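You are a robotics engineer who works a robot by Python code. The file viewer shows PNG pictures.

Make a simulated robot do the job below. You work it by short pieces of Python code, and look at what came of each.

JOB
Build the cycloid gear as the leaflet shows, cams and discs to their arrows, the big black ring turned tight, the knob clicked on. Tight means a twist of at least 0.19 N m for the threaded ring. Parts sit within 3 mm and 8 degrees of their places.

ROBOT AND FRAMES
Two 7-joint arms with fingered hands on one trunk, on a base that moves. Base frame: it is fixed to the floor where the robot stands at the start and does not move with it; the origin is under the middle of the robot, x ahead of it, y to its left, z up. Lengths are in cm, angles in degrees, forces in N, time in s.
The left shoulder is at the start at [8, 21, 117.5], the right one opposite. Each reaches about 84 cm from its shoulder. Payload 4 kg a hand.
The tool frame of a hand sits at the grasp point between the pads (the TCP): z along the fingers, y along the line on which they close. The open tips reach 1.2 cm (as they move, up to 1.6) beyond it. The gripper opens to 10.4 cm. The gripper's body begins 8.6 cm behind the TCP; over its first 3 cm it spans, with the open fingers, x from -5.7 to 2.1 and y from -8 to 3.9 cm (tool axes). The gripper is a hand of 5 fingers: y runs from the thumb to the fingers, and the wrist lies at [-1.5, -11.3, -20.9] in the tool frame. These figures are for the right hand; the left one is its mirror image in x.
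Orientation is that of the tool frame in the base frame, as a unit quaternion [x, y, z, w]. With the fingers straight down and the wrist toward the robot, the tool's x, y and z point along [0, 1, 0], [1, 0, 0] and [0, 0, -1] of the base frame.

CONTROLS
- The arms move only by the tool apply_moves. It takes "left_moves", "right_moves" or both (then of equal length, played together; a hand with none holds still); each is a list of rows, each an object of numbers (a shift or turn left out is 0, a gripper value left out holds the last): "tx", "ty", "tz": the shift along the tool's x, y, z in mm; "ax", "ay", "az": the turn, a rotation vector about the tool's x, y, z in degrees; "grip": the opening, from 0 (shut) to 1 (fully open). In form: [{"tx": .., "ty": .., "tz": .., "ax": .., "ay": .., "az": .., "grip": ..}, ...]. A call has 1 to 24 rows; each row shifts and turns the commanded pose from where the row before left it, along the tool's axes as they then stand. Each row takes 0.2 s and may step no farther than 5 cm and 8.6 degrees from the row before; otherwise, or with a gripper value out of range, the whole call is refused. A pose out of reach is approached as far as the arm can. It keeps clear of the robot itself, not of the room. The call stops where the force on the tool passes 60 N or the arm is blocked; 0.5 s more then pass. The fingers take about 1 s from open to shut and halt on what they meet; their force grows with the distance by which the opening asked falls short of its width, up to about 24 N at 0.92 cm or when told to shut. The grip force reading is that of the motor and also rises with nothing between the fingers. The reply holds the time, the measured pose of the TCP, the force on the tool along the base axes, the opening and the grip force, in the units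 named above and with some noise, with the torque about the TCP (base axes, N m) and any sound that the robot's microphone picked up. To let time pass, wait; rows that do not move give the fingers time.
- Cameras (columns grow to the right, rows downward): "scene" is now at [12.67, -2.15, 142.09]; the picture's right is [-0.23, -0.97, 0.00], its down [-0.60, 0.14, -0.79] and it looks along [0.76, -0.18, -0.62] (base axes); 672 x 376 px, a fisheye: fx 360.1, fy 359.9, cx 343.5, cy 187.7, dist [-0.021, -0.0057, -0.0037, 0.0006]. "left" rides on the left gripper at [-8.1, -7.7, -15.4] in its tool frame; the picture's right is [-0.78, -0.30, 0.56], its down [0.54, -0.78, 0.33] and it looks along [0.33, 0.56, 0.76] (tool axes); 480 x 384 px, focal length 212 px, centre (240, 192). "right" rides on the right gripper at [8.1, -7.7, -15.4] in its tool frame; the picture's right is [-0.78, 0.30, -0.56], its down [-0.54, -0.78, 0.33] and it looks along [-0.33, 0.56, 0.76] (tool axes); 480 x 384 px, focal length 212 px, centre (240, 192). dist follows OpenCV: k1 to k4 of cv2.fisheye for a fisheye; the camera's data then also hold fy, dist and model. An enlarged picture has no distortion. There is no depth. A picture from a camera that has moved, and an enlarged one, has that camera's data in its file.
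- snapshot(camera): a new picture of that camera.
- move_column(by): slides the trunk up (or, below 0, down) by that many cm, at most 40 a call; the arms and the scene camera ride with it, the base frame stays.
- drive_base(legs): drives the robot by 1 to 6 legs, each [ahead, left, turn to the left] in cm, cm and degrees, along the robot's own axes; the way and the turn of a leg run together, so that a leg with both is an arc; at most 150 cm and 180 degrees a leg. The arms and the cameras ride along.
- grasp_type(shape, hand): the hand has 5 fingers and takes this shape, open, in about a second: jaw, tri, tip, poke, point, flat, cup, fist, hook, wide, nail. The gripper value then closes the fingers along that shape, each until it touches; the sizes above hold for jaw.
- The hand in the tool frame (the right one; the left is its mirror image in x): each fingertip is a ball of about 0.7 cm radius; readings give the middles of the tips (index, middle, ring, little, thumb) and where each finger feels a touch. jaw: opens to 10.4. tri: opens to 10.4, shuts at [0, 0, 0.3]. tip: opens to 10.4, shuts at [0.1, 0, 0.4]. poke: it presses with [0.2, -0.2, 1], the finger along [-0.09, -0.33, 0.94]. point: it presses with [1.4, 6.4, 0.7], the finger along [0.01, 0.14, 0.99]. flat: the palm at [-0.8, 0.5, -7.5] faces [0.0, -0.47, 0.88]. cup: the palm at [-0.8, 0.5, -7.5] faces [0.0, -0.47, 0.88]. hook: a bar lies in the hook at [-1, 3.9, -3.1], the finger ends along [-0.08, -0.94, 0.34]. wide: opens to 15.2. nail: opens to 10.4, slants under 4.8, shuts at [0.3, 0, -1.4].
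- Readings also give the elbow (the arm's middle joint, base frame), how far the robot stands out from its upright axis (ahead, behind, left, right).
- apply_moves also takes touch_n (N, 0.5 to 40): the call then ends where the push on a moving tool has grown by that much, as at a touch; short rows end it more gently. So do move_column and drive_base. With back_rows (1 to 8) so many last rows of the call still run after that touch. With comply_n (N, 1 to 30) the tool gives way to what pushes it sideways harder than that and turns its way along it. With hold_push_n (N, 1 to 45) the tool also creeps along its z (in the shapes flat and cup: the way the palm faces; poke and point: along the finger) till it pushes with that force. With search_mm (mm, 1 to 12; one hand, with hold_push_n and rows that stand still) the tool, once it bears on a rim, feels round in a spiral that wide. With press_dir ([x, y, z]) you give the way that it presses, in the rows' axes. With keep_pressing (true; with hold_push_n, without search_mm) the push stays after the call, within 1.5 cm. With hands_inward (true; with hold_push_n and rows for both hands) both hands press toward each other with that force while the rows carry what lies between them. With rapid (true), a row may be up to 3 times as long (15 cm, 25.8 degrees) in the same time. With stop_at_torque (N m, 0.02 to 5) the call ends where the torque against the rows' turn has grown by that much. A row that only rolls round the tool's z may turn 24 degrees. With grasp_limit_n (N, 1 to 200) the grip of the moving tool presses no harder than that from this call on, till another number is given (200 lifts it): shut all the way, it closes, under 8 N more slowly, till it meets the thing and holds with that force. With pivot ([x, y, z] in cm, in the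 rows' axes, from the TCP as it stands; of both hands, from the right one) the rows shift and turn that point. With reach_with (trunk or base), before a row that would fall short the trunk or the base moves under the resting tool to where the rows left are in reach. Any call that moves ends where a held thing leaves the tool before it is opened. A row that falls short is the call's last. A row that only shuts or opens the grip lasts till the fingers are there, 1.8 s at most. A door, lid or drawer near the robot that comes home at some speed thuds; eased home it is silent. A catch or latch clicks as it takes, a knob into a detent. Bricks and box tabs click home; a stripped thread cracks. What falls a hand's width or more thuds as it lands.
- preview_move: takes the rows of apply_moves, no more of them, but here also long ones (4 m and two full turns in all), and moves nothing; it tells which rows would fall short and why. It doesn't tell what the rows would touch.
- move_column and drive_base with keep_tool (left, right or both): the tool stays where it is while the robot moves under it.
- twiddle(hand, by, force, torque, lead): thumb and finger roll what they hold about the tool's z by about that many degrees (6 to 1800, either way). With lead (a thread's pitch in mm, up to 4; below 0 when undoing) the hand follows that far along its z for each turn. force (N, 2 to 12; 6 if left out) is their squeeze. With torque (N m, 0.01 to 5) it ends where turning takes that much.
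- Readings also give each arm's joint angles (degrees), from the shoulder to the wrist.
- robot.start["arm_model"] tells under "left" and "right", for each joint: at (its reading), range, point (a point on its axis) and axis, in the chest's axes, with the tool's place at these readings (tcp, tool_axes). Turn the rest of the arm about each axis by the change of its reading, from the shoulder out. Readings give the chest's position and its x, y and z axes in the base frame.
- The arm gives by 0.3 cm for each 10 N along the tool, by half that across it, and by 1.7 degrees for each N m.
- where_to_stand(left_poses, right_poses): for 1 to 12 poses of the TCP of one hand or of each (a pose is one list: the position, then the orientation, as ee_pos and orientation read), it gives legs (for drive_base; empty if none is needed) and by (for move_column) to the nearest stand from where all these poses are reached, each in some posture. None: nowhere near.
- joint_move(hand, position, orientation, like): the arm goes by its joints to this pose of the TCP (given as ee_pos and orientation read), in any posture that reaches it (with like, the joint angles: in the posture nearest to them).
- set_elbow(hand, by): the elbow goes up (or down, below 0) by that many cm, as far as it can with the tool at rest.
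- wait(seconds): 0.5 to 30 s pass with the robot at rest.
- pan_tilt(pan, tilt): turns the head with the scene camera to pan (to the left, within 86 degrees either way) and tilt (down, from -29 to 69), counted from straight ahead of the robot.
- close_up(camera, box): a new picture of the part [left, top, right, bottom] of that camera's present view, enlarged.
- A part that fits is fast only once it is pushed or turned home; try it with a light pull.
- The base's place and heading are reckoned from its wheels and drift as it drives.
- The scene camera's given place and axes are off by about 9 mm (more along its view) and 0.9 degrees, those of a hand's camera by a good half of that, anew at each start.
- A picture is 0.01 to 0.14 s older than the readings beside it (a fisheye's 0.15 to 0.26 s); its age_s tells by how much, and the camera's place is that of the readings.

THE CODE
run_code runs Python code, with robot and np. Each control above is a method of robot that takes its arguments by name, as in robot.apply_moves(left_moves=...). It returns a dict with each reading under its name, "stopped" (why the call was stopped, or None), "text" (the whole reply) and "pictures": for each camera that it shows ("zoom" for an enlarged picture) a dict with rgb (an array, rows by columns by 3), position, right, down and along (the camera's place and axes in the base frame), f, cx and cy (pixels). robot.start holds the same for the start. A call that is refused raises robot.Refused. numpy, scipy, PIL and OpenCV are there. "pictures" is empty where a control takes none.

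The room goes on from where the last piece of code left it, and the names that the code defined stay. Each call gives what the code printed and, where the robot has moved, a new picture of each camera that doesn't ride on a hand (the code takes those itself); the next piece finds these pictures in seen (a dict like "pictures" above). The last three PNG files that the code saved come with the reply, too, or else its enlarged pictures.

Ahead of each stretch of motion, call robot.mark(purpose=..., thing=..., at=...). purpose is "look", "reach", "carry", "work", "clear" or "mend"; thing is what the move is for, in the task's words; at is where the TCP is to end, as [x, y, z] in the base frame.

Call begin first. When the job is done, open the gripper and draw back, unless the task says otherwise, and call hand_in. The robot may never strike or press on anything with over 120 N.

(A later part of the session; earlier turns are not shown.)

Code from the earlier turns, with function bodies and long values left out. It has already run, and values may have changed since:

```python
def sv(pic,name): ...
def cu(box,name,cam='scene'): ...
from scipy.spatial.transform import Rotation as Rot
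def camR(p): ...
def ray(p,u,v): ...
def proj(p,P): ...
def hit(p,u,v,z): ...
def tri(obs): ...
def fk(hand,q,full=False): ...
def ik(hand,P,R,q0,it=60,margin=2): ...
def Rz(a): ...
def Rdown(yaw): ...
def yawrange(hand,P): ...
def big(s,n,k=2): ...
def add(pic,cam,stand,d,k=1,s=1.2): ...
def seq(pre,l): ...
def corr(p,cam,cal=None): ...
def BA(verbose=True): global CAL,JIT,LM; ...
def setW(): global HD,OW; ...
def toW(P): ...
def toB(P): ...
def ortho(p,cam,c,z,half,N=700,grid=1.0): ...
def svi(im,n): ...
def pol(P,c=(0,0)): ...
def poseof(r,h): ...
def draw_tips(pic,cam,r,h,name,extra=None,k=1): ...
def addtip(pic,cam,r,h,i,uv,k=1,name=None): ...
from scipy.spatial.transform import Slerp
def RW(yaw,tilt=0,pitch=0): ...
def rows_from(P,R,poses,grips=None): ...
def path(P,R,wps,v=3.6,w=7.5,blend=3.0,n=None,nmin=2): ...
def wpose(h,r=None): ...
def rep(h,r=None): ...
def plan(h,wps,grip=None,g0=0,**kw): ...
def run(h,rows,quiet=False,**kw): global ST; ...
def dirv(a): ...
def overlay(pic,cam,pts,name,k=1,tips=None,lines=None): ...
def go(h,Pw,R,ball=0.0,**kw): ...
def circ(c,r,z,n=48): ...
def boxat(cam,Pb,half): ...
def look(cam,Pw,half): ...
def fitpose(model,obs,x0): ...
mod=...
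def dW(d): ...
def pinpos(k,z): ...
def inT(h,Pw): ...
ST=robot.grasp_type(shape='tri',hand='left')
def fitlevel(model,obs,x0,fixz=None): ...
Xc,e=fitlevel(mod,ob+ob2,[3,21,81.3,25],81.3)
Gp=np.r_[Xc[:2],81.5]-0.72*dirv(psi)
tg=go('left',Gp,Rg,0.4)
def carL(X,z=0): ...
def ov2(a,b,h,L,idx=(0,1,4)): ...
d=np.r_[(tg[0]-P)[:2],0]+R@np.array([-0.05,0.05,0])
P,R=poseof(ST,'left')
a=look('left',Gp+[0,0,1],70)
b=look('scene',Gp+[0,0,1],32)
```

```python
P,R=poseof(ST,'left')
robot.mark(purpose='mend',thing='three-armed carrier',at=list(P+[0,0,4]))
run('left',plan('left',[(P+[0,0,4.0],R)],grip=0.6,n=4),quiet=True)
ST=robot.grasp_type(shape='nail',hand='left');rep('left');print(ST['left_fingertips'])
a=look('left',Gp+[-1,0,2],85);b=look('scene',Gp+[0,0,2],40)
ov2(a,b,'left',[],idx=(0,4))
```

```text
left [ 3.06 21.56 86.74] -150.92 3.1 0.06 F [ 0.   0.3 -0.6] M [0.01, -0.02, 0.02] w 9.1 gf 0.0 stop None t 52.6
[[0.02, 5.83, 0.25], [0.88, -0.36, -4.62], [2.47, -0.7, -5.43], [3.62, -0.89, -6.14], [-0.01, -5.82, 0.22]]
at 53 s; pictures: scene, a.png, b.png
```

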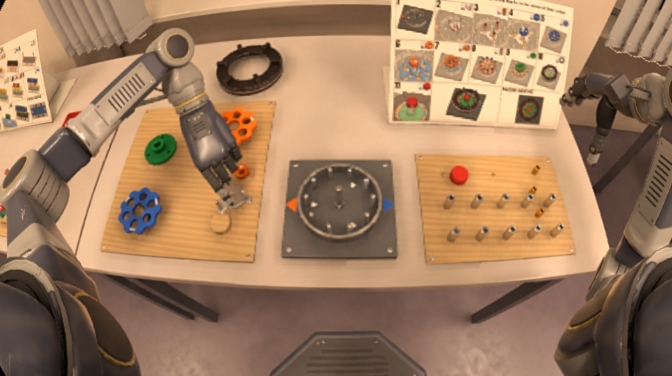

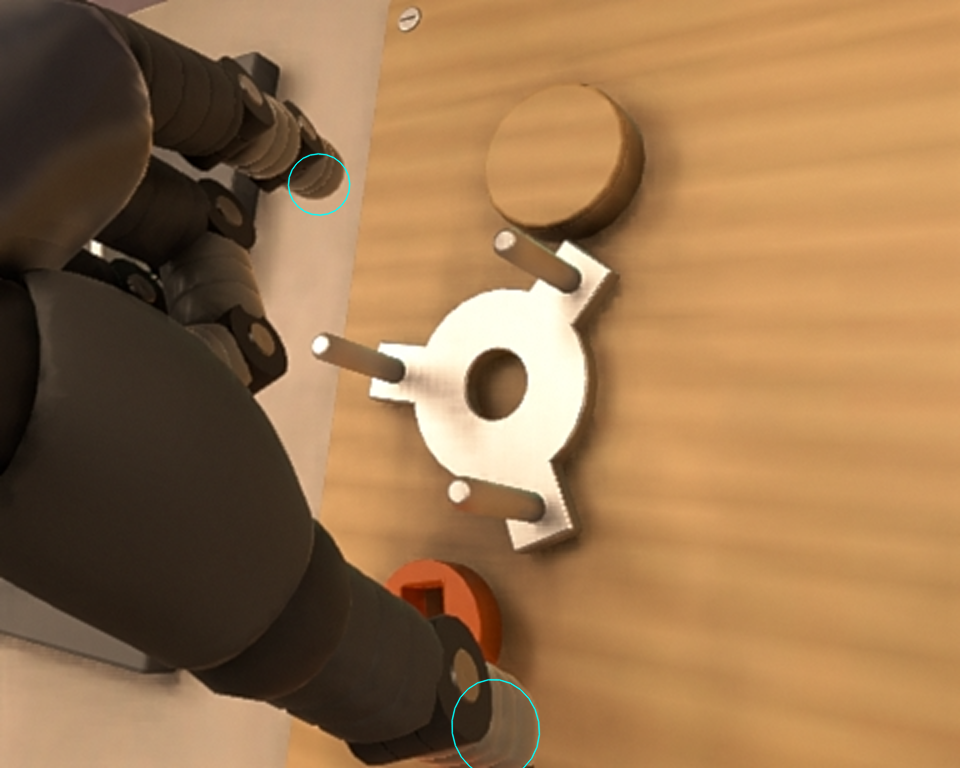

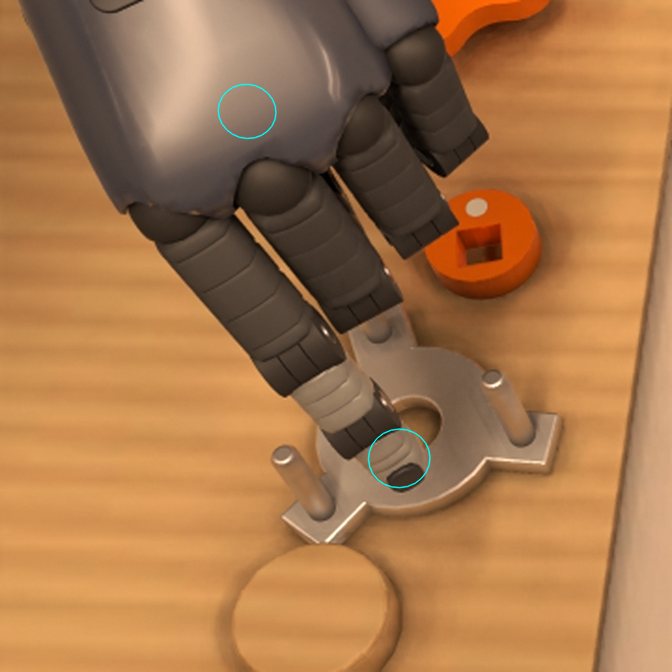

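```python
ob=[(a,'left','p0',459/2,491/2),(a,'left','p1',504/2,240/2),(a,'left','p2',320/2,346/2),(a,'left','c',496/2,384/2),(a,'left','e1b',566/2,240/2),(a,'left','e1a',611/2,272/2),(a,'left','e0b',572/2,526/2),(a,'left','e0a',515/2,550/2)]
ob2=[(b,'scene','p1',283,454),(b,'scene','p2',492,377),(b,'scene','e1a',283,515),(b,'scene','e2a',550,465)]
print(fitlevel(mod,ob,[2,21,81.3,29]),fitlevel(mod,ob2,[2,21,81.3,29],81.3));Xc,e=fitlevel(mod,ob+ob2,[2,21,81.3,29],81.3);print(Xc,e)
psi=Xc[3]-90;Rg=RW(psi,-5)
Gp=np.r_[Xc[:2],81.5]+0.25*dirv(Xc[3])
tg=go('left',Gp,Rg,0.0)
robot.mark(purpose='mend',thing='three-armed carrier',at=list(tg[0]))
run('left',plan('left',[(tg[0]+[0,0,4.6],Rg)],grip=0.56));print(ST['left_fingertips'])
a=look('left',Gp+[0,0,3],75);b=look('scene',Gp+[0,0,3],32)
ov2(a,b,'left',carL(Xc),idx=(0,4))
```

```text
(array([ 1.57, 20.76, 81.45, 24.15]), np.float64(0.03250930547773969)) (array([ 1.68, 20.54, 81.3 , 23.47]), np.float64(0.06654443213223518))
[ 1.58 20.63 81.3  24.49] 0.07935508886444964
left [ 1.75 20.78 86.15] -65.56 -4.83 -0.05 F [-0.3  0.3  0.7] M [0.0, -0.01, -0.01] w 5.8 gf 0.0 stop None t 56.6
   | left joints allow a turn about the tool's z of: [150.0, -180.0]
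[[0.04, 3.57, -0.65], [0.81, -0.4, -4.69], [2.47, -0.7, -5.43], [3.62, -0.89, -6.14], [0.04, -3.69, -0.68]]
at 57 s; pictures: scene, a.png, b.png
```

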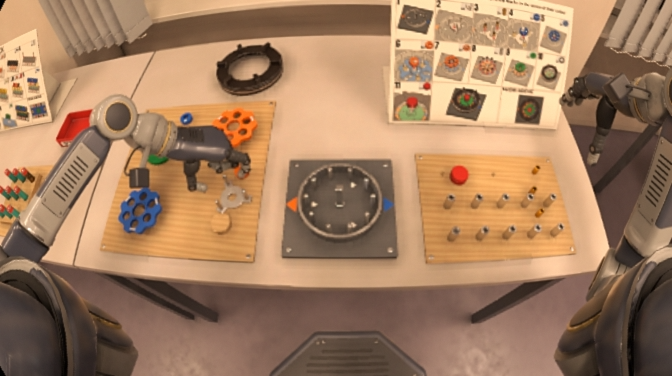

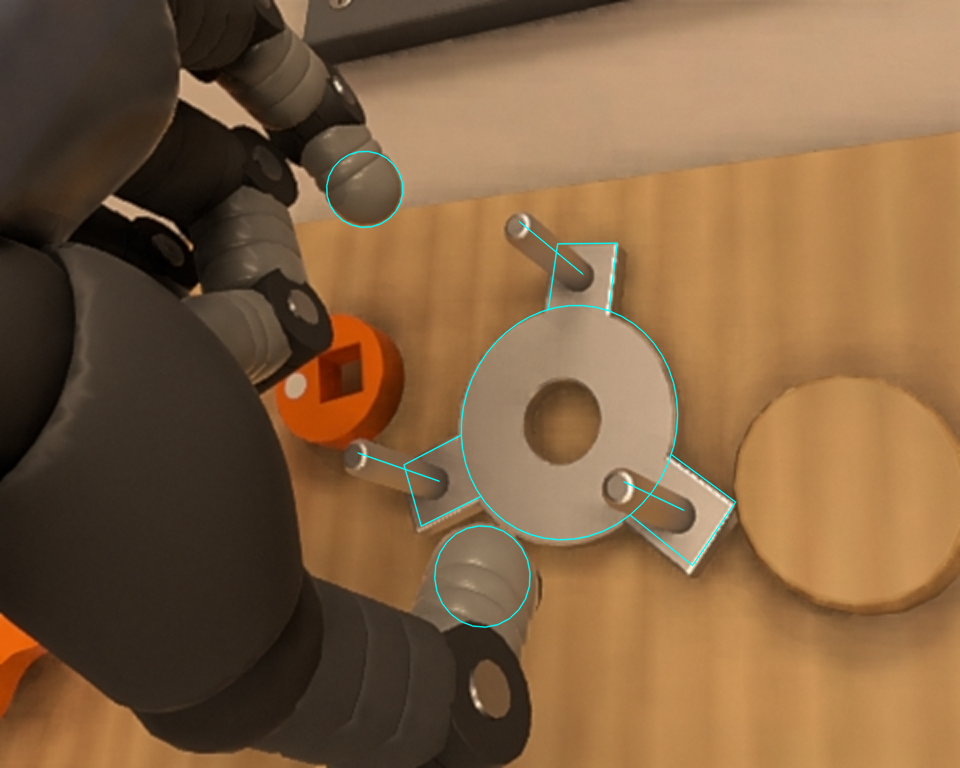

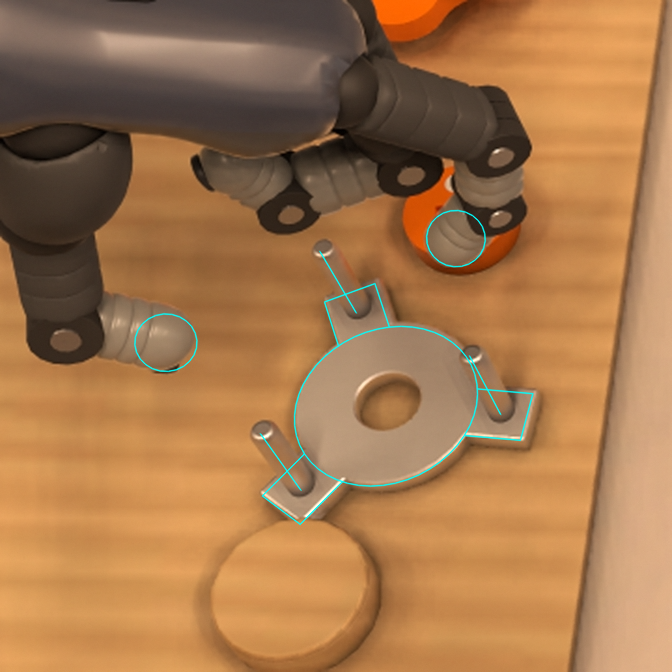

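```python
ob=[(a,'left','p0',355/2,457/2),(a,'left','p1',619/2,488/2),(a,'left','p2',517/2,226/2),(a,'left','c',562/2,422/2),(a,'left','e1b',733/2,504/2),(a,'left','e1a',691/2,570/2),(a,'left','e2b',558/2,244/2),(a,'left','e2a',617/2,245/2)]
ob2=[(b,'scene','p0',323,248),(b,'scene','p1',263,430),(b,'scene','p2',474,353),(b,'scene','c',388,400),(b,'scene','e1a',264,493),(b,'scene','e2a',525,438)]
print(fitlevel(mod,ob,[2,21,81.3,29]),fitlevel(mod,ob2,[2,21,81.3,29],81.3));Xc,e=fitlevel(mod,ob+ob2,[2,21,81.3,29],81.3);print(Xc,e)
X,e=tri([(corr(a,'left'),355/2,457/2),(corr(b,'scene'),323,248)]);print(toW(X),e)
psi=Xc[3]-90;Rg=RW(psi,0)
Gp=np.r_[Xc[:2],83.0]+3.1*dirv(Xc[3]);print(Gp)
tg=go('left',Gp,Rg,0.35)
robot.mark(purpose='mend',thing='three-armed carrier',at=list(tg[0]))
ST=robot.grasp_type(shape='tip',hand='left')
run('left',plan('left',[(tg[0]+[0,0,2.8],Rg),tg],grip=0.22,v=1.3,blend=1));print(ST['left_fingertips'])
a=look('left',Gp,45);b=look('scene',Gp,26)
ov2(a,b,'left',carL(Xc),idx=(0,4))
```

```text
(array([ 1.6 , 20.7 , 81.35, 24.25]), np.float64(0.02829187793725313)) (array([ 1.68, 20.56, 81.3 , 24.32]), np.float64(0.026978571800918005))
[ 1.66 20.63 81.29 24.21] 0.058654674283151034
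[ 4.64 21.94 84.22] [0.01, 0.01]
[ 4.49 21.91 83.  ]
left [ 4.51 21.79 83.42] -65.46 -0.36 0.2 F [ 0.2 -0.9  0. ] M [-0.02, 0.0, -0.03] w 2.2 gf 0.1 stop None t 59.4
   | left joints allow a turn about the tool's z of: [140.0, -130.0]
[[-0.03, 1.64, 0.41], [0.91, -0.42, -4.83], [2.5, -0.63, -5.53], [3.62, -0.78, -6.38], [0.05, -1.99, 0.28]]
at 59 s; pictures: scene, a.png, b.png
```

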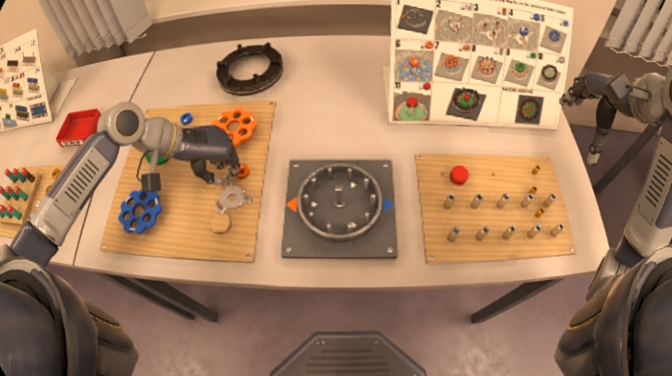

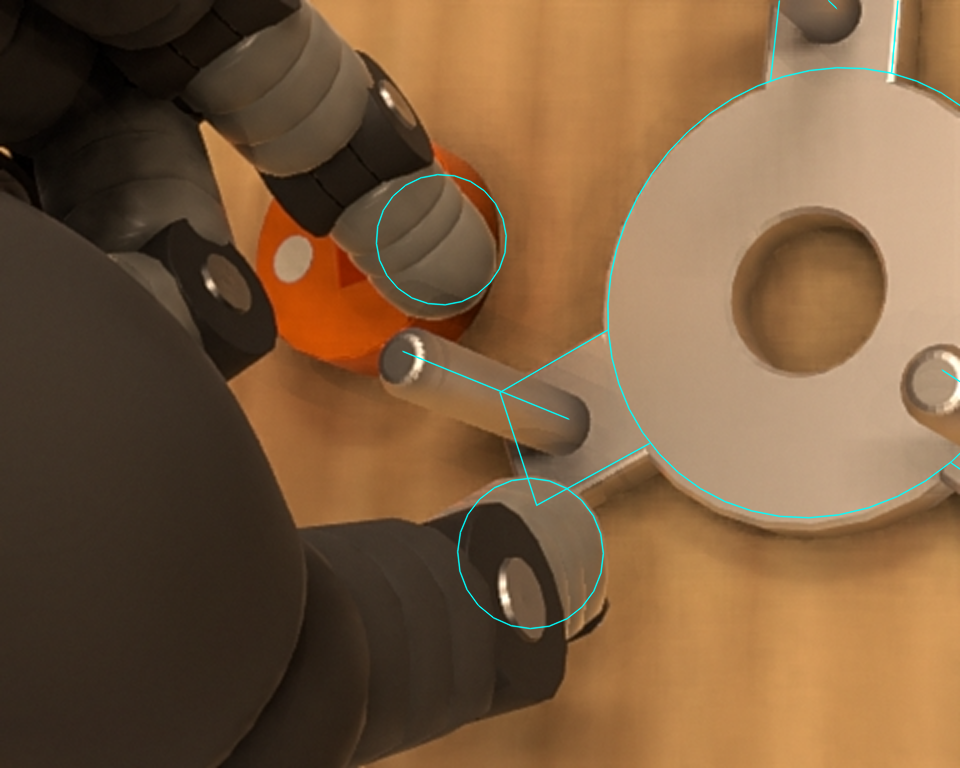

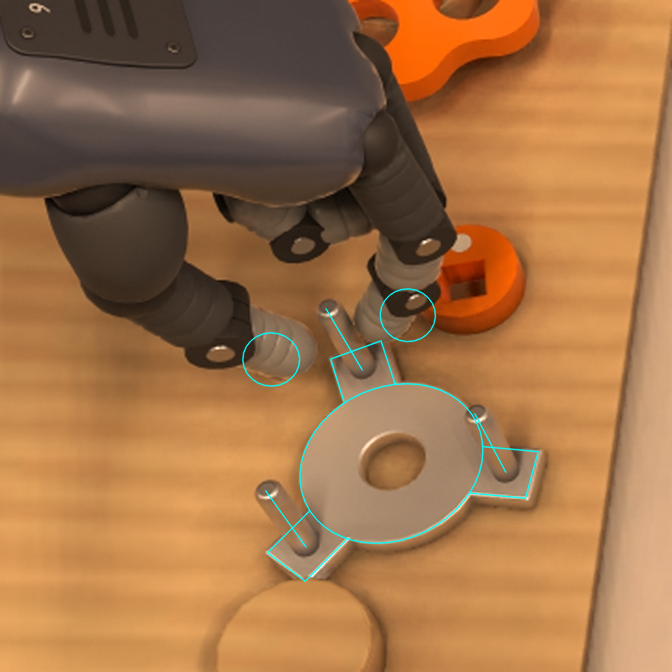

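```python
a=look('left',Gp,45);b=look('scene',Gp,26);print(a['age_s'],b['age_s'])
ov2(a,b,'left',carL(Xc),idx=(0,4))
print(inT('left',Gp))
```

```text
0.021 0.199
[ 0.03 -0.11  0.42]
at 59 s; pictures: a.png, b.png
```

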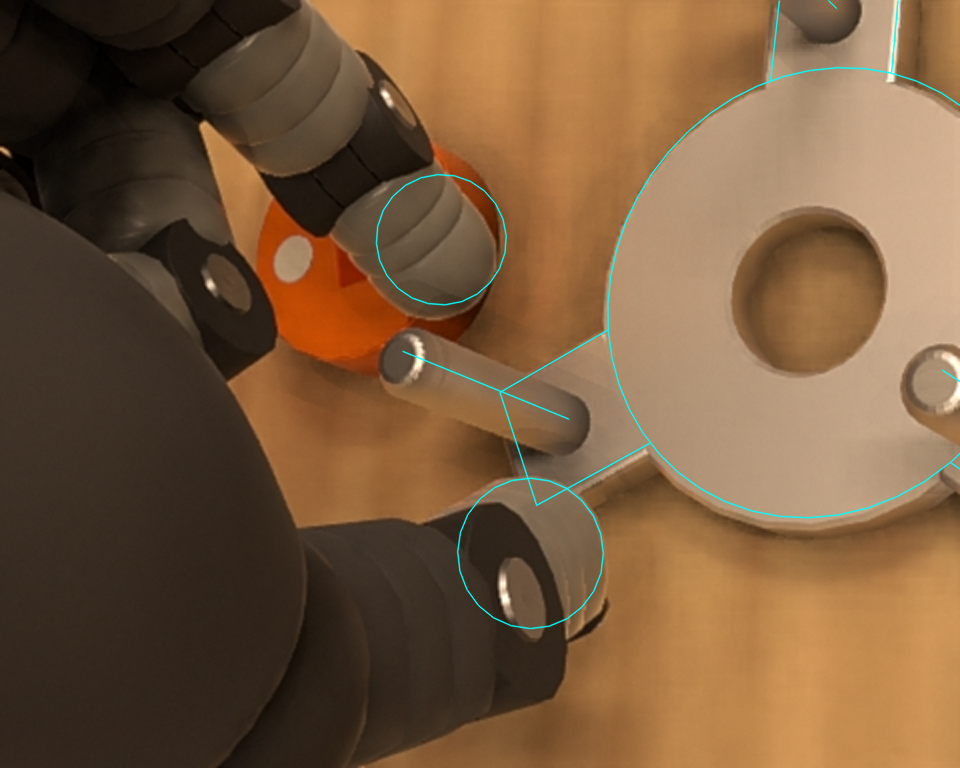

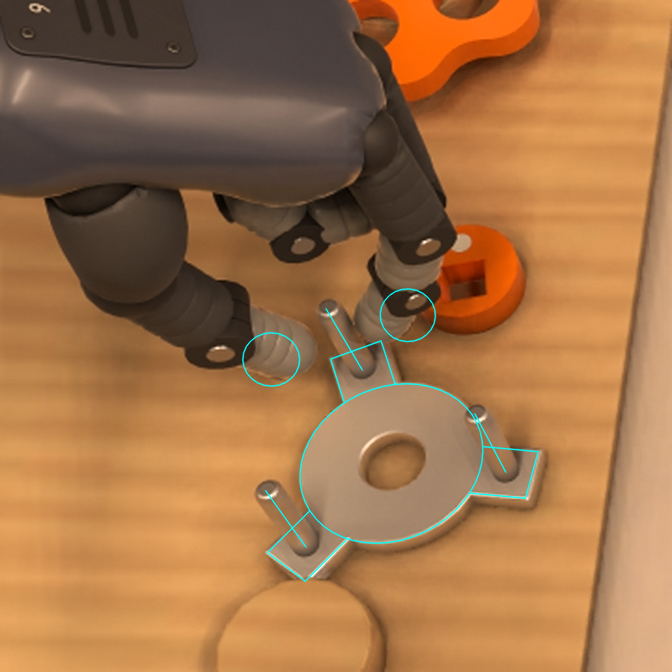

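```python
run('left',[dict(grip=0.0)],grasp_limit_n=7.9);print(ST['left_fingertips'])
a0=look('left',Gp,45);overlay(a0,'left',None,'c.png',2,'left')
ST=robot.wait(seconds=1.0);rep('left');print(ST['left_fingertips'])
a=look('left',Gp,45);b=look('scene',Gp,26)
ov2(a,b,'left',carL(Xc),idx=(0,4))
```

```text
left [ 4.51 21.79 83.42] -65.57 -0.36 0.2 F [ 0.7 -0.7  0.3] M [0.0, 0.04, 0.02] w 0.72 gf 7.7 stop None t 60.7
   | left_mean force: [-0.16, 0.22, 0.19]
   | left_touch: [[-0.09, 0.23, 0.27], -, -, -, [0.02, -0.28, 0.23]]
   | right_mean force: [0.02, 0.09, -0.2]
   | left joints allow a turn about the tool's z of: [140.0, -130.0]
[[-0.24, 0.78, 0.25], [0.96, -0.26, -4.89], [2.49, -0.68, -5.81], [3.61, -0.83, -6.39], [0.1, -0.94, 0.18]]
left [ 4.5  21.78 83.43] -65.46 -0.36 0.2 F [ 0.6  0.  -0.2] M [0.0, 0.03, -0.01] w 0.65 gf 7.8 stop None t 61.7
   | left_mean force: [0.14, 0.0, 0.02]
   | left_touch: [[-0.08, 0.25, 0.37], -, -, -, [0.03, -0.33, 0.22]]
   | right_mean force: [-0.29, 0.08, -0.05]
[[-0.18, 0.78, 0.35], [0.82, -0.28, -5.8], [2.46, -0.57, -6.41], [3.65, -0.58, -6.91], [0.1, -0.94, 0.18]]
at 62 s; pictures: scene, c.png, a.png, b.png
```

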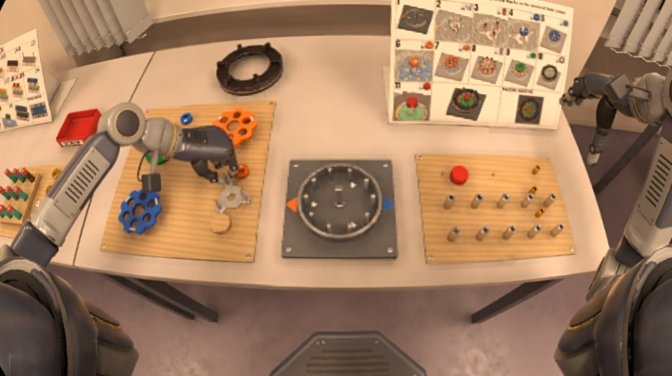

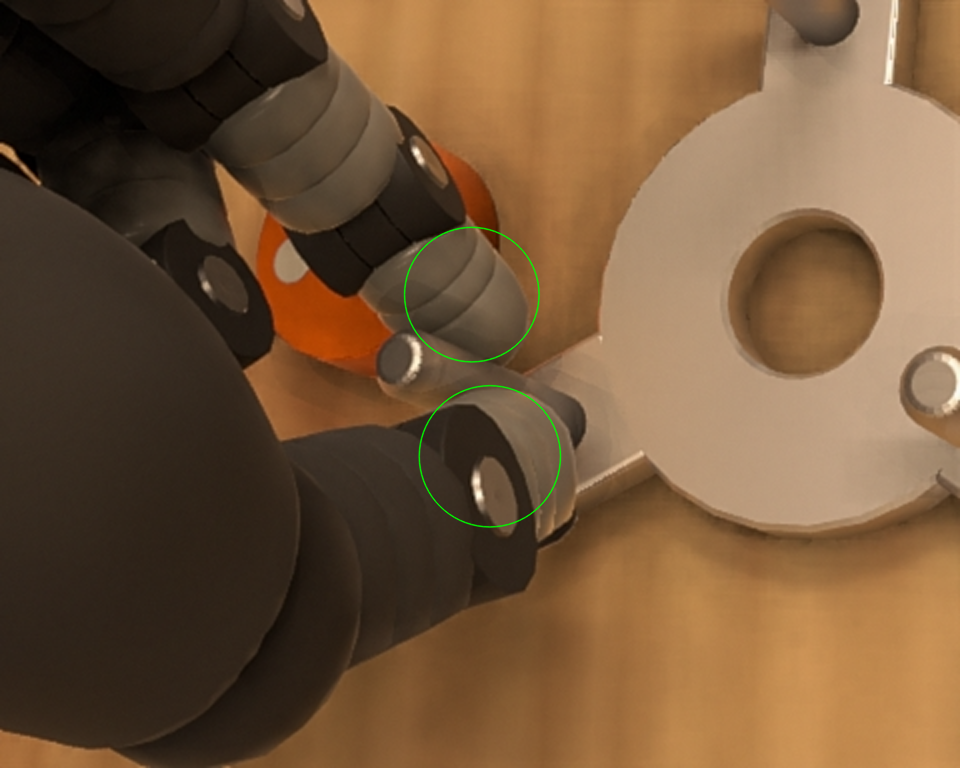

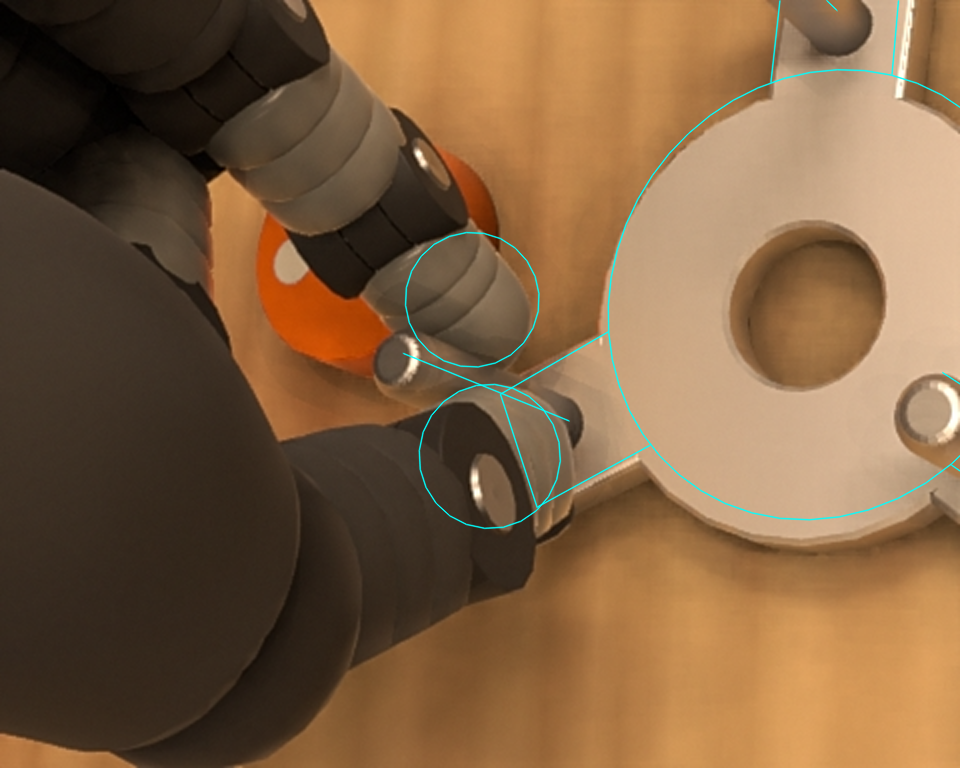

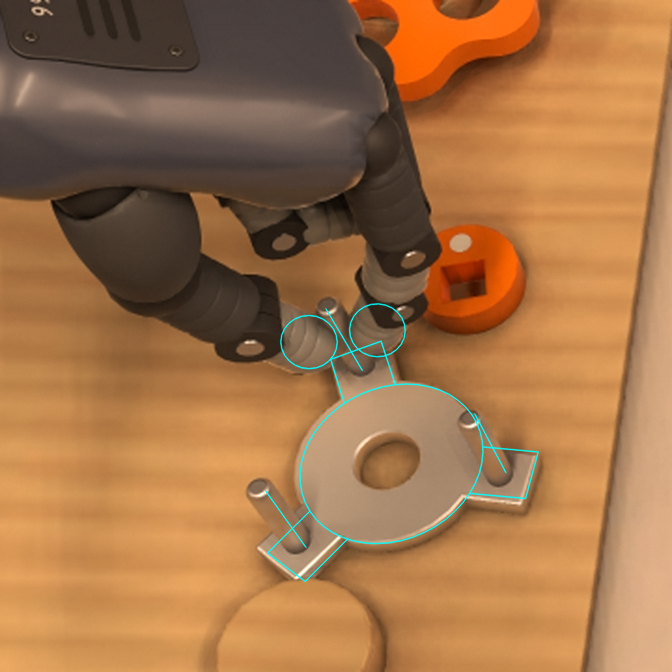

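```python
robot.mark(purpose='carry',thing='three-armed carrier',at=list(toB([2.7,-1.55,84])))
P,R=poseof(ST,'left')
run('left',rows_from(P,R,[(P+[0,0,z],R) for z in(0,.1,.4,.9,1.2,1.2,1.2,1.2)]),grasp_limit_n=13);print(ST['left_fingertips'])
a=look('left',Gp+[-1.5,-.7,0.5],65);b=look('scene',Gp+[-1.5,-.7,0.5],26)
ov2(a,b,'left',carL(Xc,1.2),idx=(0,4))
```

```text
left [ 4.55 21.92 84.58] -65.46 -0.36 0.2 F [ 0.   0.5 -1.4] M [-0.01, -0.04, 0.0] w 0.56 gf 13.0 stop None t 63.4
   | left_mean force: [-0.09, -0.2, -0.53]
   | left_touch: [[-0.06, 0.43, 0.37], -, -, -, [0.0, -0.35, 0.17]]
   | right_mean force: [0.18, 0.26, -0.25]
   | left joints allow a turn about the tool's z of: [150.0, -120.0]
[[-0.33, 0.83, 0.34], [0.88, -0.14, -5.95], [2.52, -0.41, -6.56], [3.69, -0.47, -7.09], [-0.03, -0.86, 0.18]]
at 63 s; pictures: scene, a.png, b.png
```

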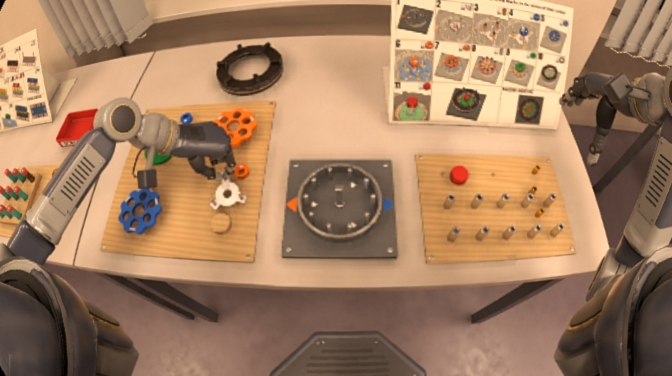

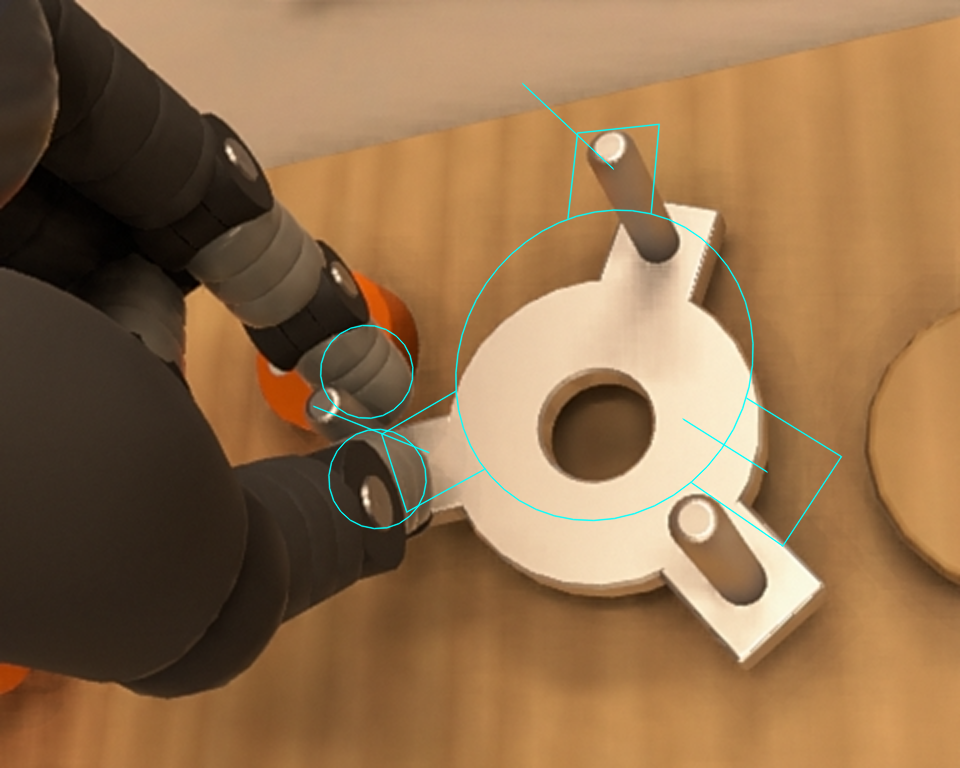

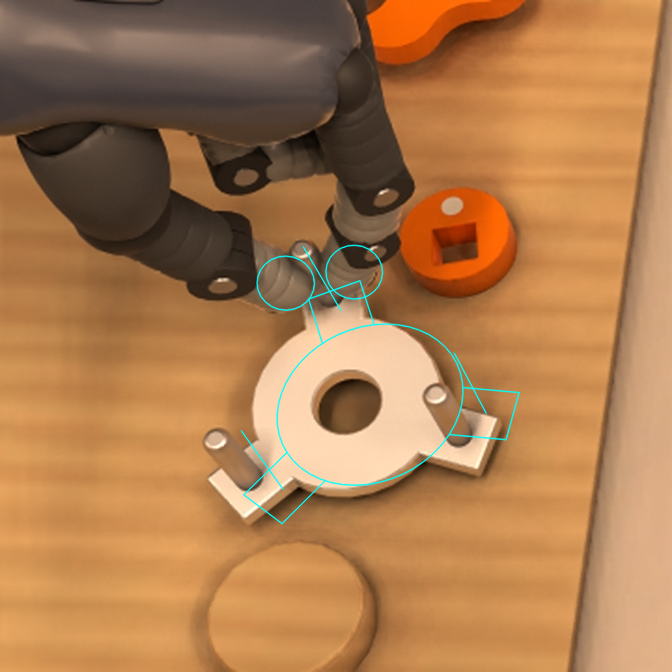

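```python
P,R=poseof(ST,'left')
robot.mark(purpose='mend',thing='three-armed carrier',at=list(P+[0,0,-1.8]))
run('left',rows_from(P,R,[(P+[0,0,z],R) for z in(-.4,-.9,-1.3,-1.55,-1.8,-2.0,-2.0,-2.0,-2.0)]),grasp_limit_n=5);print(ST['left_fingertips'])
a=look('left',Gp+[-1.5,-.7,0],65);b=look('scene',Gp+[-1.5,-.7,0],26)
ov2(a,b,'left',carL(Xc,0),idx=(0,4))
```

```text
left [ 4.44 21.86 82.6 ] -65.46 -0.36 0.2 F [ 0.3  0.4 -0.4] M [0.01, 0.01, -0.02] w 0.02 gf 4.8 stop stopped in row 8 (left hand): the held thing left the tool; the commanded pose is now the measured one t 65.3
   | left_mean force: [-0.01, -0.26, -0.28]
   | right_mean force: [0.14, 0.09, 0.57]
   | left joints allow a turn about the tool's z of: [140.0, -130.0]
   | stopped in row 8 (left hand): the held thing left the tool; the commanded pose is now the measured one
[[-0.2, 0.58, 0.49], [0.91, -0.4, -4.75], [2.54, -0.64, -5.53], [3.56, -0.91, -6.23], [-0.04, -0.74, 0.43]]
at 66 s; pictures: scene, a.png, b.png
```

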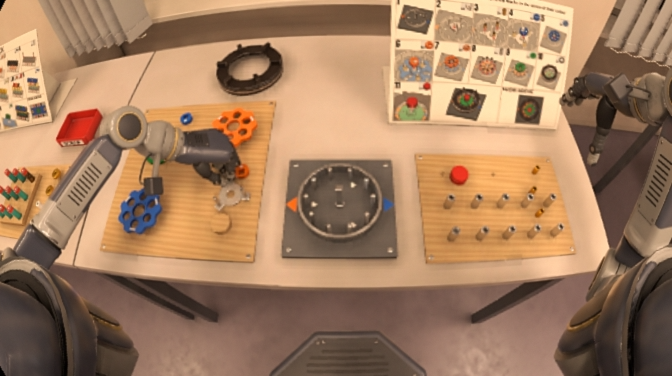

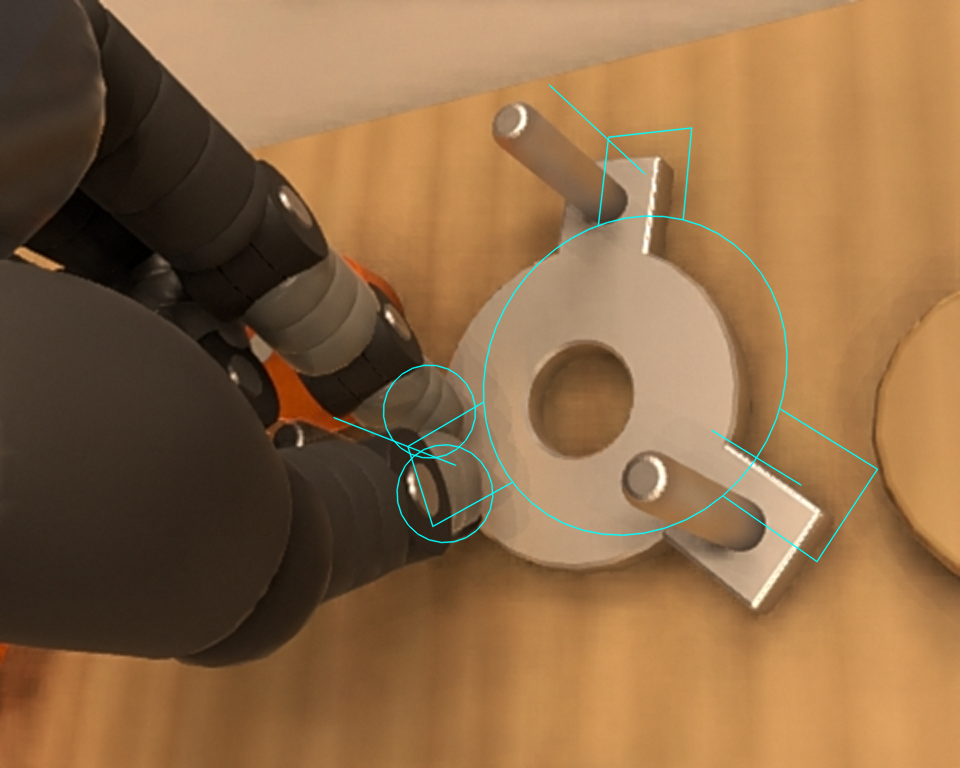

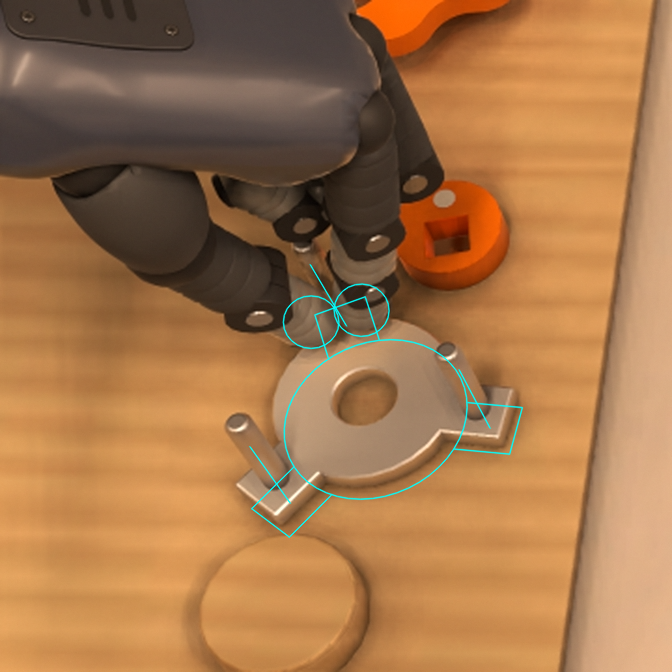

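```python
ob=[(a,'left','p1',646/2,477/2),(a,'left','p2',511/2,121/2),(a,'left','c',581/2,399/2),(a,'left','e1b',820/2,512/2),(a,'left','e1a',757/2,606/2),(a,'left','e2a',658/2,159/2)]
ob2=[(b,'scene','p1',237,423),(b,'scene','p2',447,350),(b,'scene','c',364,396),(b,'scene','e1a',238,486),(b,'scene','e2a',498,435),(b,'scene','e1b',275,517)]
print(fitlevel(mod,ob,[2,21,81.3,29]),fitlevel(mod,ob2,[2,21,81.3,29],81.25));Xc,e=fitlevel(mod,ob+ob2,[2,21,81.3,29],81.25);print(Xc,e)
X,e=tri([(corr(a,'left'),646/2,477/2),(corr(b,'scene'),237,423)]);print('p1',toW(X),e)
P,R=poseof(ST,'left')
for nm,u1,u2 in(('idxPIP',(294,206),(377,243)),('idxDIP',(395,320),(372,293)),('thumbIP',(425,488),(260,318)),('midDIP',(245,376),(301,224))):
    X,e=tri([(corr(a,'left'),u1[0]/2,u1[1]/2),(corr(b,'scene'),*u2)]);print(nm,(X-P)@R,e)
psi=Xc[3]+120-180;Rg=RW(psi,0)
Gp=np.r_[Xc[:2],83.35]+3.1*dirv(Xc[3]+120);print(Gp,psi)
tg=go('left',Gp,Rg,0.3)
robot.mark(purpose='mend',thing='three-armed carrier',at=list(tg[0]))
wps=[(P+R@[-.2,0,0]+[0,0,3.6],R),(tg[0]+[0,0,2.8],Rg),tg]
ps=path(P,R,wps,v=1.4,blend=1)
g=list(np.interp(np.arange(len(ps)),[0,3],[0.08,0.22]))
run('left',rows_from(P,R,ps,g));print(ST['left_fingertips'])
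a=look('left',Gp,55);b=look('scene',Gp,26)
ov2(a,b,'left',carL(Xc),idx=(0,4));print(inT('left',Gp))
```

```text
(array([ 2.33, 21.05, 81.36, 21.98]), np.float64(0.020134637743872634)) (array([ 2.3 , 21.06, 81.25, 23.38]), np.float64(0.03094647024060961))
[ 2.34 21.04 81.25 22.52] 0.04557809572476975
p1 [-0.1  22.93 84.38] [0.05, 0.05]
idxPIP [-1.35  1.93 -3.62] [0.03, 0.03]
idxDIP [-1.02  1.17 -1.24] [0.02, 0.02]
thumbIP [-0.96 -1.59 -1.82] [0.02, 0.02]
midDIP [ 0.2   0.29 -3.38] [0.02, 0.02]
[-0.12 22.93 83.35] -37.479647071444475
left [-0.13 22.91 83.51] -37.53 -0.07 0.22 F [-0.9  0.7  0.5] M [0.02, -0.02, 0.02] w 2.25 gf 0.1 stop None t 68.1
   | left joints allow a turn about the tool's z of: [180.0, -100.0]
[[-0.01, 1.7, 0.34], [0.91, -0.4, -4.75], [2.5, -0.7, -5.59], [3.55, -0.77, -6.16], [0.03, -1.87, 0.32]]
[ 0.02 -0.01  0.16]
at 68 s; pictures: scene, a.png, b.png
```

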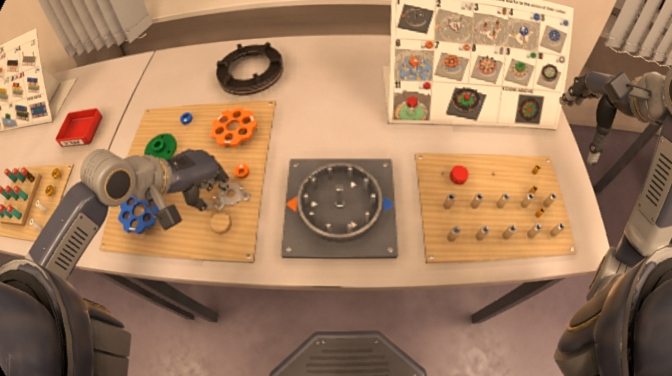

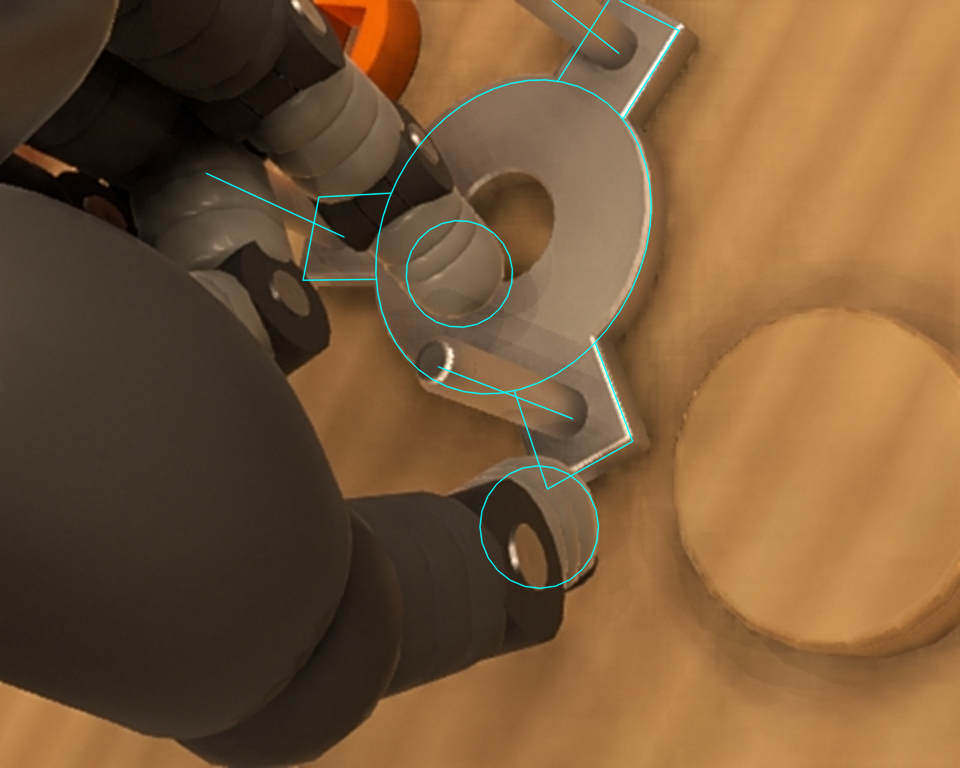

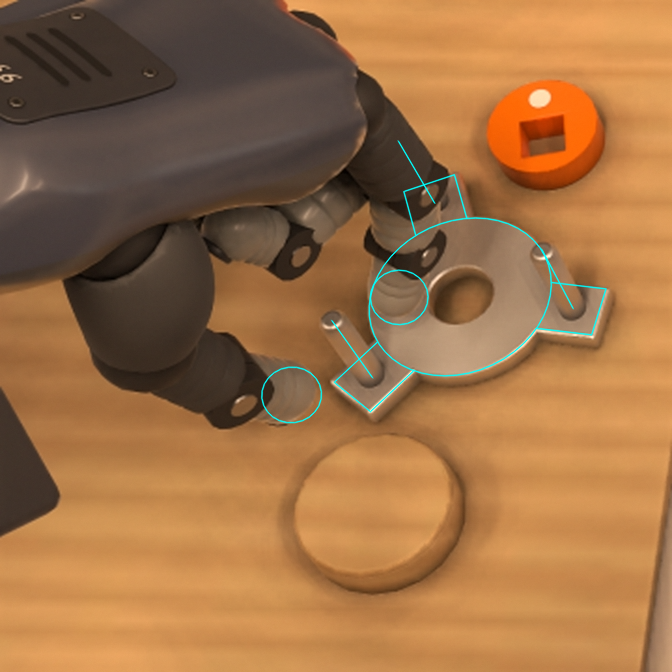

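```python
run('left',[dict(tx=1.1,grip=0.16),dict()],quiet=True)
run('left',[dict(grip=0.0)],grasp_limit_n=7.9);print(ST['left_fingertips'])
robot.mark(purpose='carry',thing='three-armed carrier',at=list(toB([0,3.1,84.6])))
P,R=poseof(ST,'left')
ps=[(P+[0,0,z],R@Rot.from_euler('x',p,degrees=True).as_matrix()) for z,p in((0,0),(.1,-1),(.5,-4),(1.1,-7),(1.7,-9),(2,-10),(2,-10),(2,-10),(2,-10))]
run('left',rows_from(P,R,ps),grasp_limit_n=18);print(ST['left_fingertips'])
a=look('left',Gp+[1.5,-1,0.5],65);b=look('scene',Gp+[1.5,-1,0.5],26)
ov2(a,b,'left',carL(Xc,2),idx=(0,4))
```

```text
left [-0.21 23.2  83.58] -37.63 -0.15 0.07 F [ 0.6  0.3 -0.4] M [0.0, -0.02, 0.03] w 0.0 gf 7.9 stop None t 70.3
   | left_mean force: [0.05, 0.19, 0.17]
   | left_touch: [[-0.27, -0.11, 0.45], -, -, -, [-0.16, -0.75, 0.43]]
   | right_mean force: [-0.17, -0.04, -0.18]
   | left joints allow a turn about the tool's z of: [180.0, -100.0]
[[-0.26, 0.27, 0.41], [0.81, -0.39, -5.19], [2.6, -0.77, -6.01], [3.61, -0.78, -6.6], [-0.09, -1.37, 0.4]]
left [-0.16 22.99 85.63] -37.52 -0.05 9.79 F [ 0.1 -1.3  0.4] M [-0.02, -0.01, 0.0] w 0.0 gf 17.6 stop None t 72.2
   | left_mean force: [-0.26, -0.24, 0.2]
   | right_mean force: [-0.04, -0.17, 0.21]
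   | left joints allow a turn about the tool's z of: [190.0, -90.0]
[[-0.28, 0.11, 0.39], [0.83, -0.4, -5.84], [2.52, -0.51, -6.57], [3.74, -0.46, -6.94], [0.39, -0.45, 0.1]]
at 72 s; pictures: scene, a.png, b.png
```

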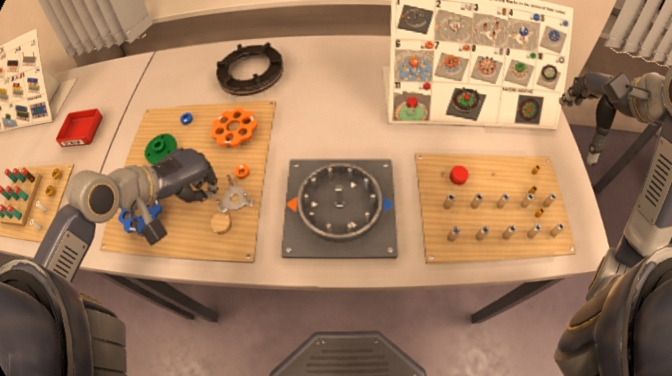

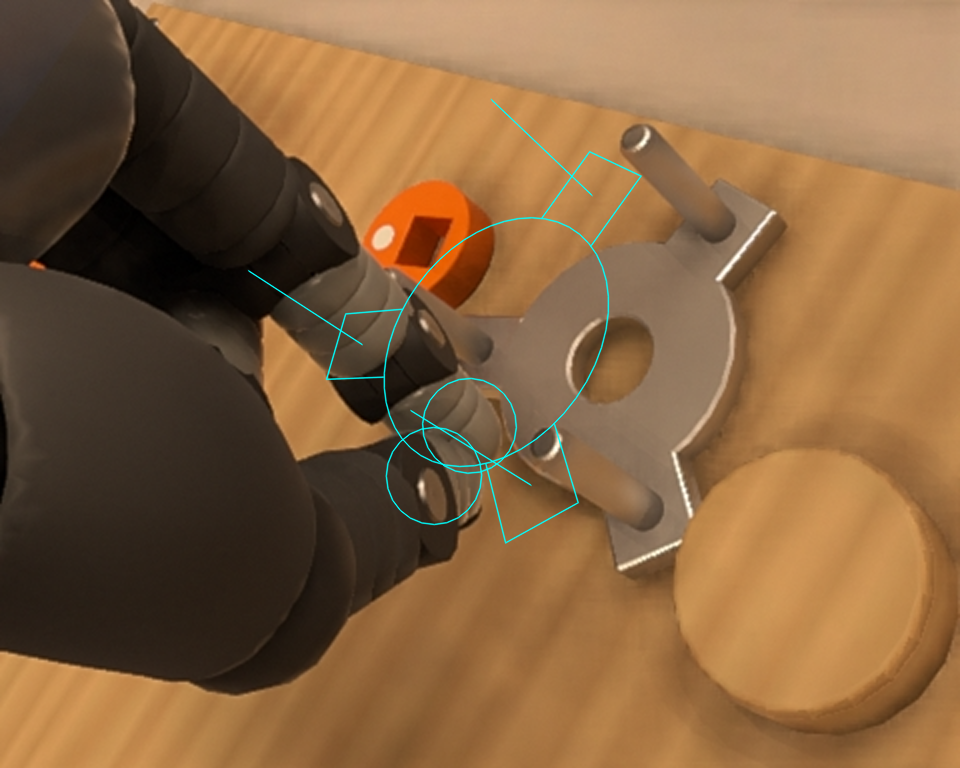

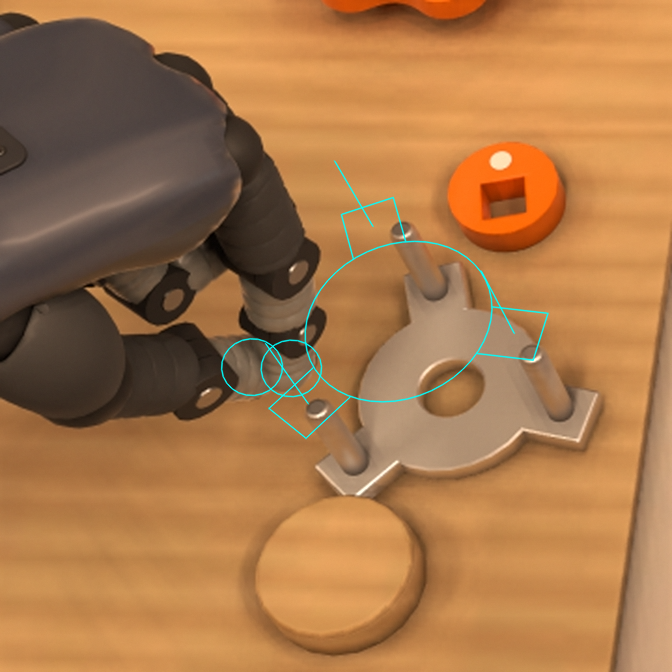

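```python
for k in range(3):mod['p%d'%k]=Rz(120*k)@[3.1,0,3.0]
ob=[(a,'left','p1',545/2,444/2),(a,'left','p2',637/2,138/2),(a,'left','c',610/2,359/2),(a,'left','e1a',620/2,569/2),(a,'left','e2a',775/2,212/2)]
ob2=[(b,'scene','p0',402,231),(b,'scene','p1',317,409),(b,'scene','p2',532,354),(b,'scene','c',451,387),(b,'scene','e1a',317,465),(b,'scene','e2a',581,441)]
print(fitlevel(mod,ob,[2,21,81.3,29]),fitlevel(mod,ob2,[2,21,81.3,29],81.38));Xc,e=fitlevel(mod,ob+ob2,[2,21,81.3,29],81.38);print(Xc,e)
psi=Xc[3]-180;Rg=RW(psi,-1.5,-1.0)
Gp=np.r_[Xc[:2],81.3]-0.72*dirv(psi)
tg=go('left',Gp,Rg,0.4)
robot.mark(purpose='mend',thing='three-armed carrier',at=list(tg[0]))
P,R=poseof(ST,'left')
ps=path(P,R,[(P+[0,0,1.6],Slerp([0,1],Rot.from_matrix([R,Rg]))(0.1).as_matrix()),(tg[0]+[0,0,5.5],Rg)],w=7.8)
run('left',rows_from(P,R,ps,list(np.interp(np.arange(len(ps)),[0,8],[0.1,1.0]))),grasp_limit_n=12)
ST=robot.grasp_type(shape='tri',hand='left')
P,R=poseof(ST,'left');ps=path(P,R,[(tg[0]+[0,0,0.6],Rg)],v=1.3)
run('left',rows_from(P,R,ps,list(np.interp(np.arange(len(ps)),[0,3],[0.92,0.72]))));print(ST['left_fingertips'])
a=look('left',Gp,70);b=look('scene',Gp,32);ov2(a,b,'left',carL(Xc))
```

```text
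(array([ 1.15, 20.24, 81.56, 16.84]), np.float64(0.0317882066915584)) (array([ 1.38, 20.05, 81.38, 16.94]), np.float64(0.03736116107659693))
[ 1.36 20.11 81.37 16.66] 0.07582042035790919
left [ 2.23 20.27 87.27] -163.18 -1.48 1.11 F [-0.2 -0.1 -0.6] M [-0.01, 0.01, -0.01] w 9.29 gf 0.1 stop None t 76.5
   | left joints allow a turn about the tool's z of: [60.0, -270.0]
left [ 1.98 20.42 82.3 ] -163.18 -1.48 1.11 F [-0.1 -1.7 -0.2] M [-0.02, 0.03, 0.07] w 7.38 gf 0.1 stop None t 79.2
   | left_touch: [[-1.32, 4.68, 0.85], -, -, -, -]
   | left joints allow a turn about the tool's z of: [60.0, -220.0]
[[-0.8, 4.39, 0.46], [0.91, 4.39, 0.43], [2.5, -0.78, -5.61], [3.58, -0.8, -6.21], [-0.03, -4.11, 0.32]]
at 79 s; pictures: scene, a.png, b.png
```

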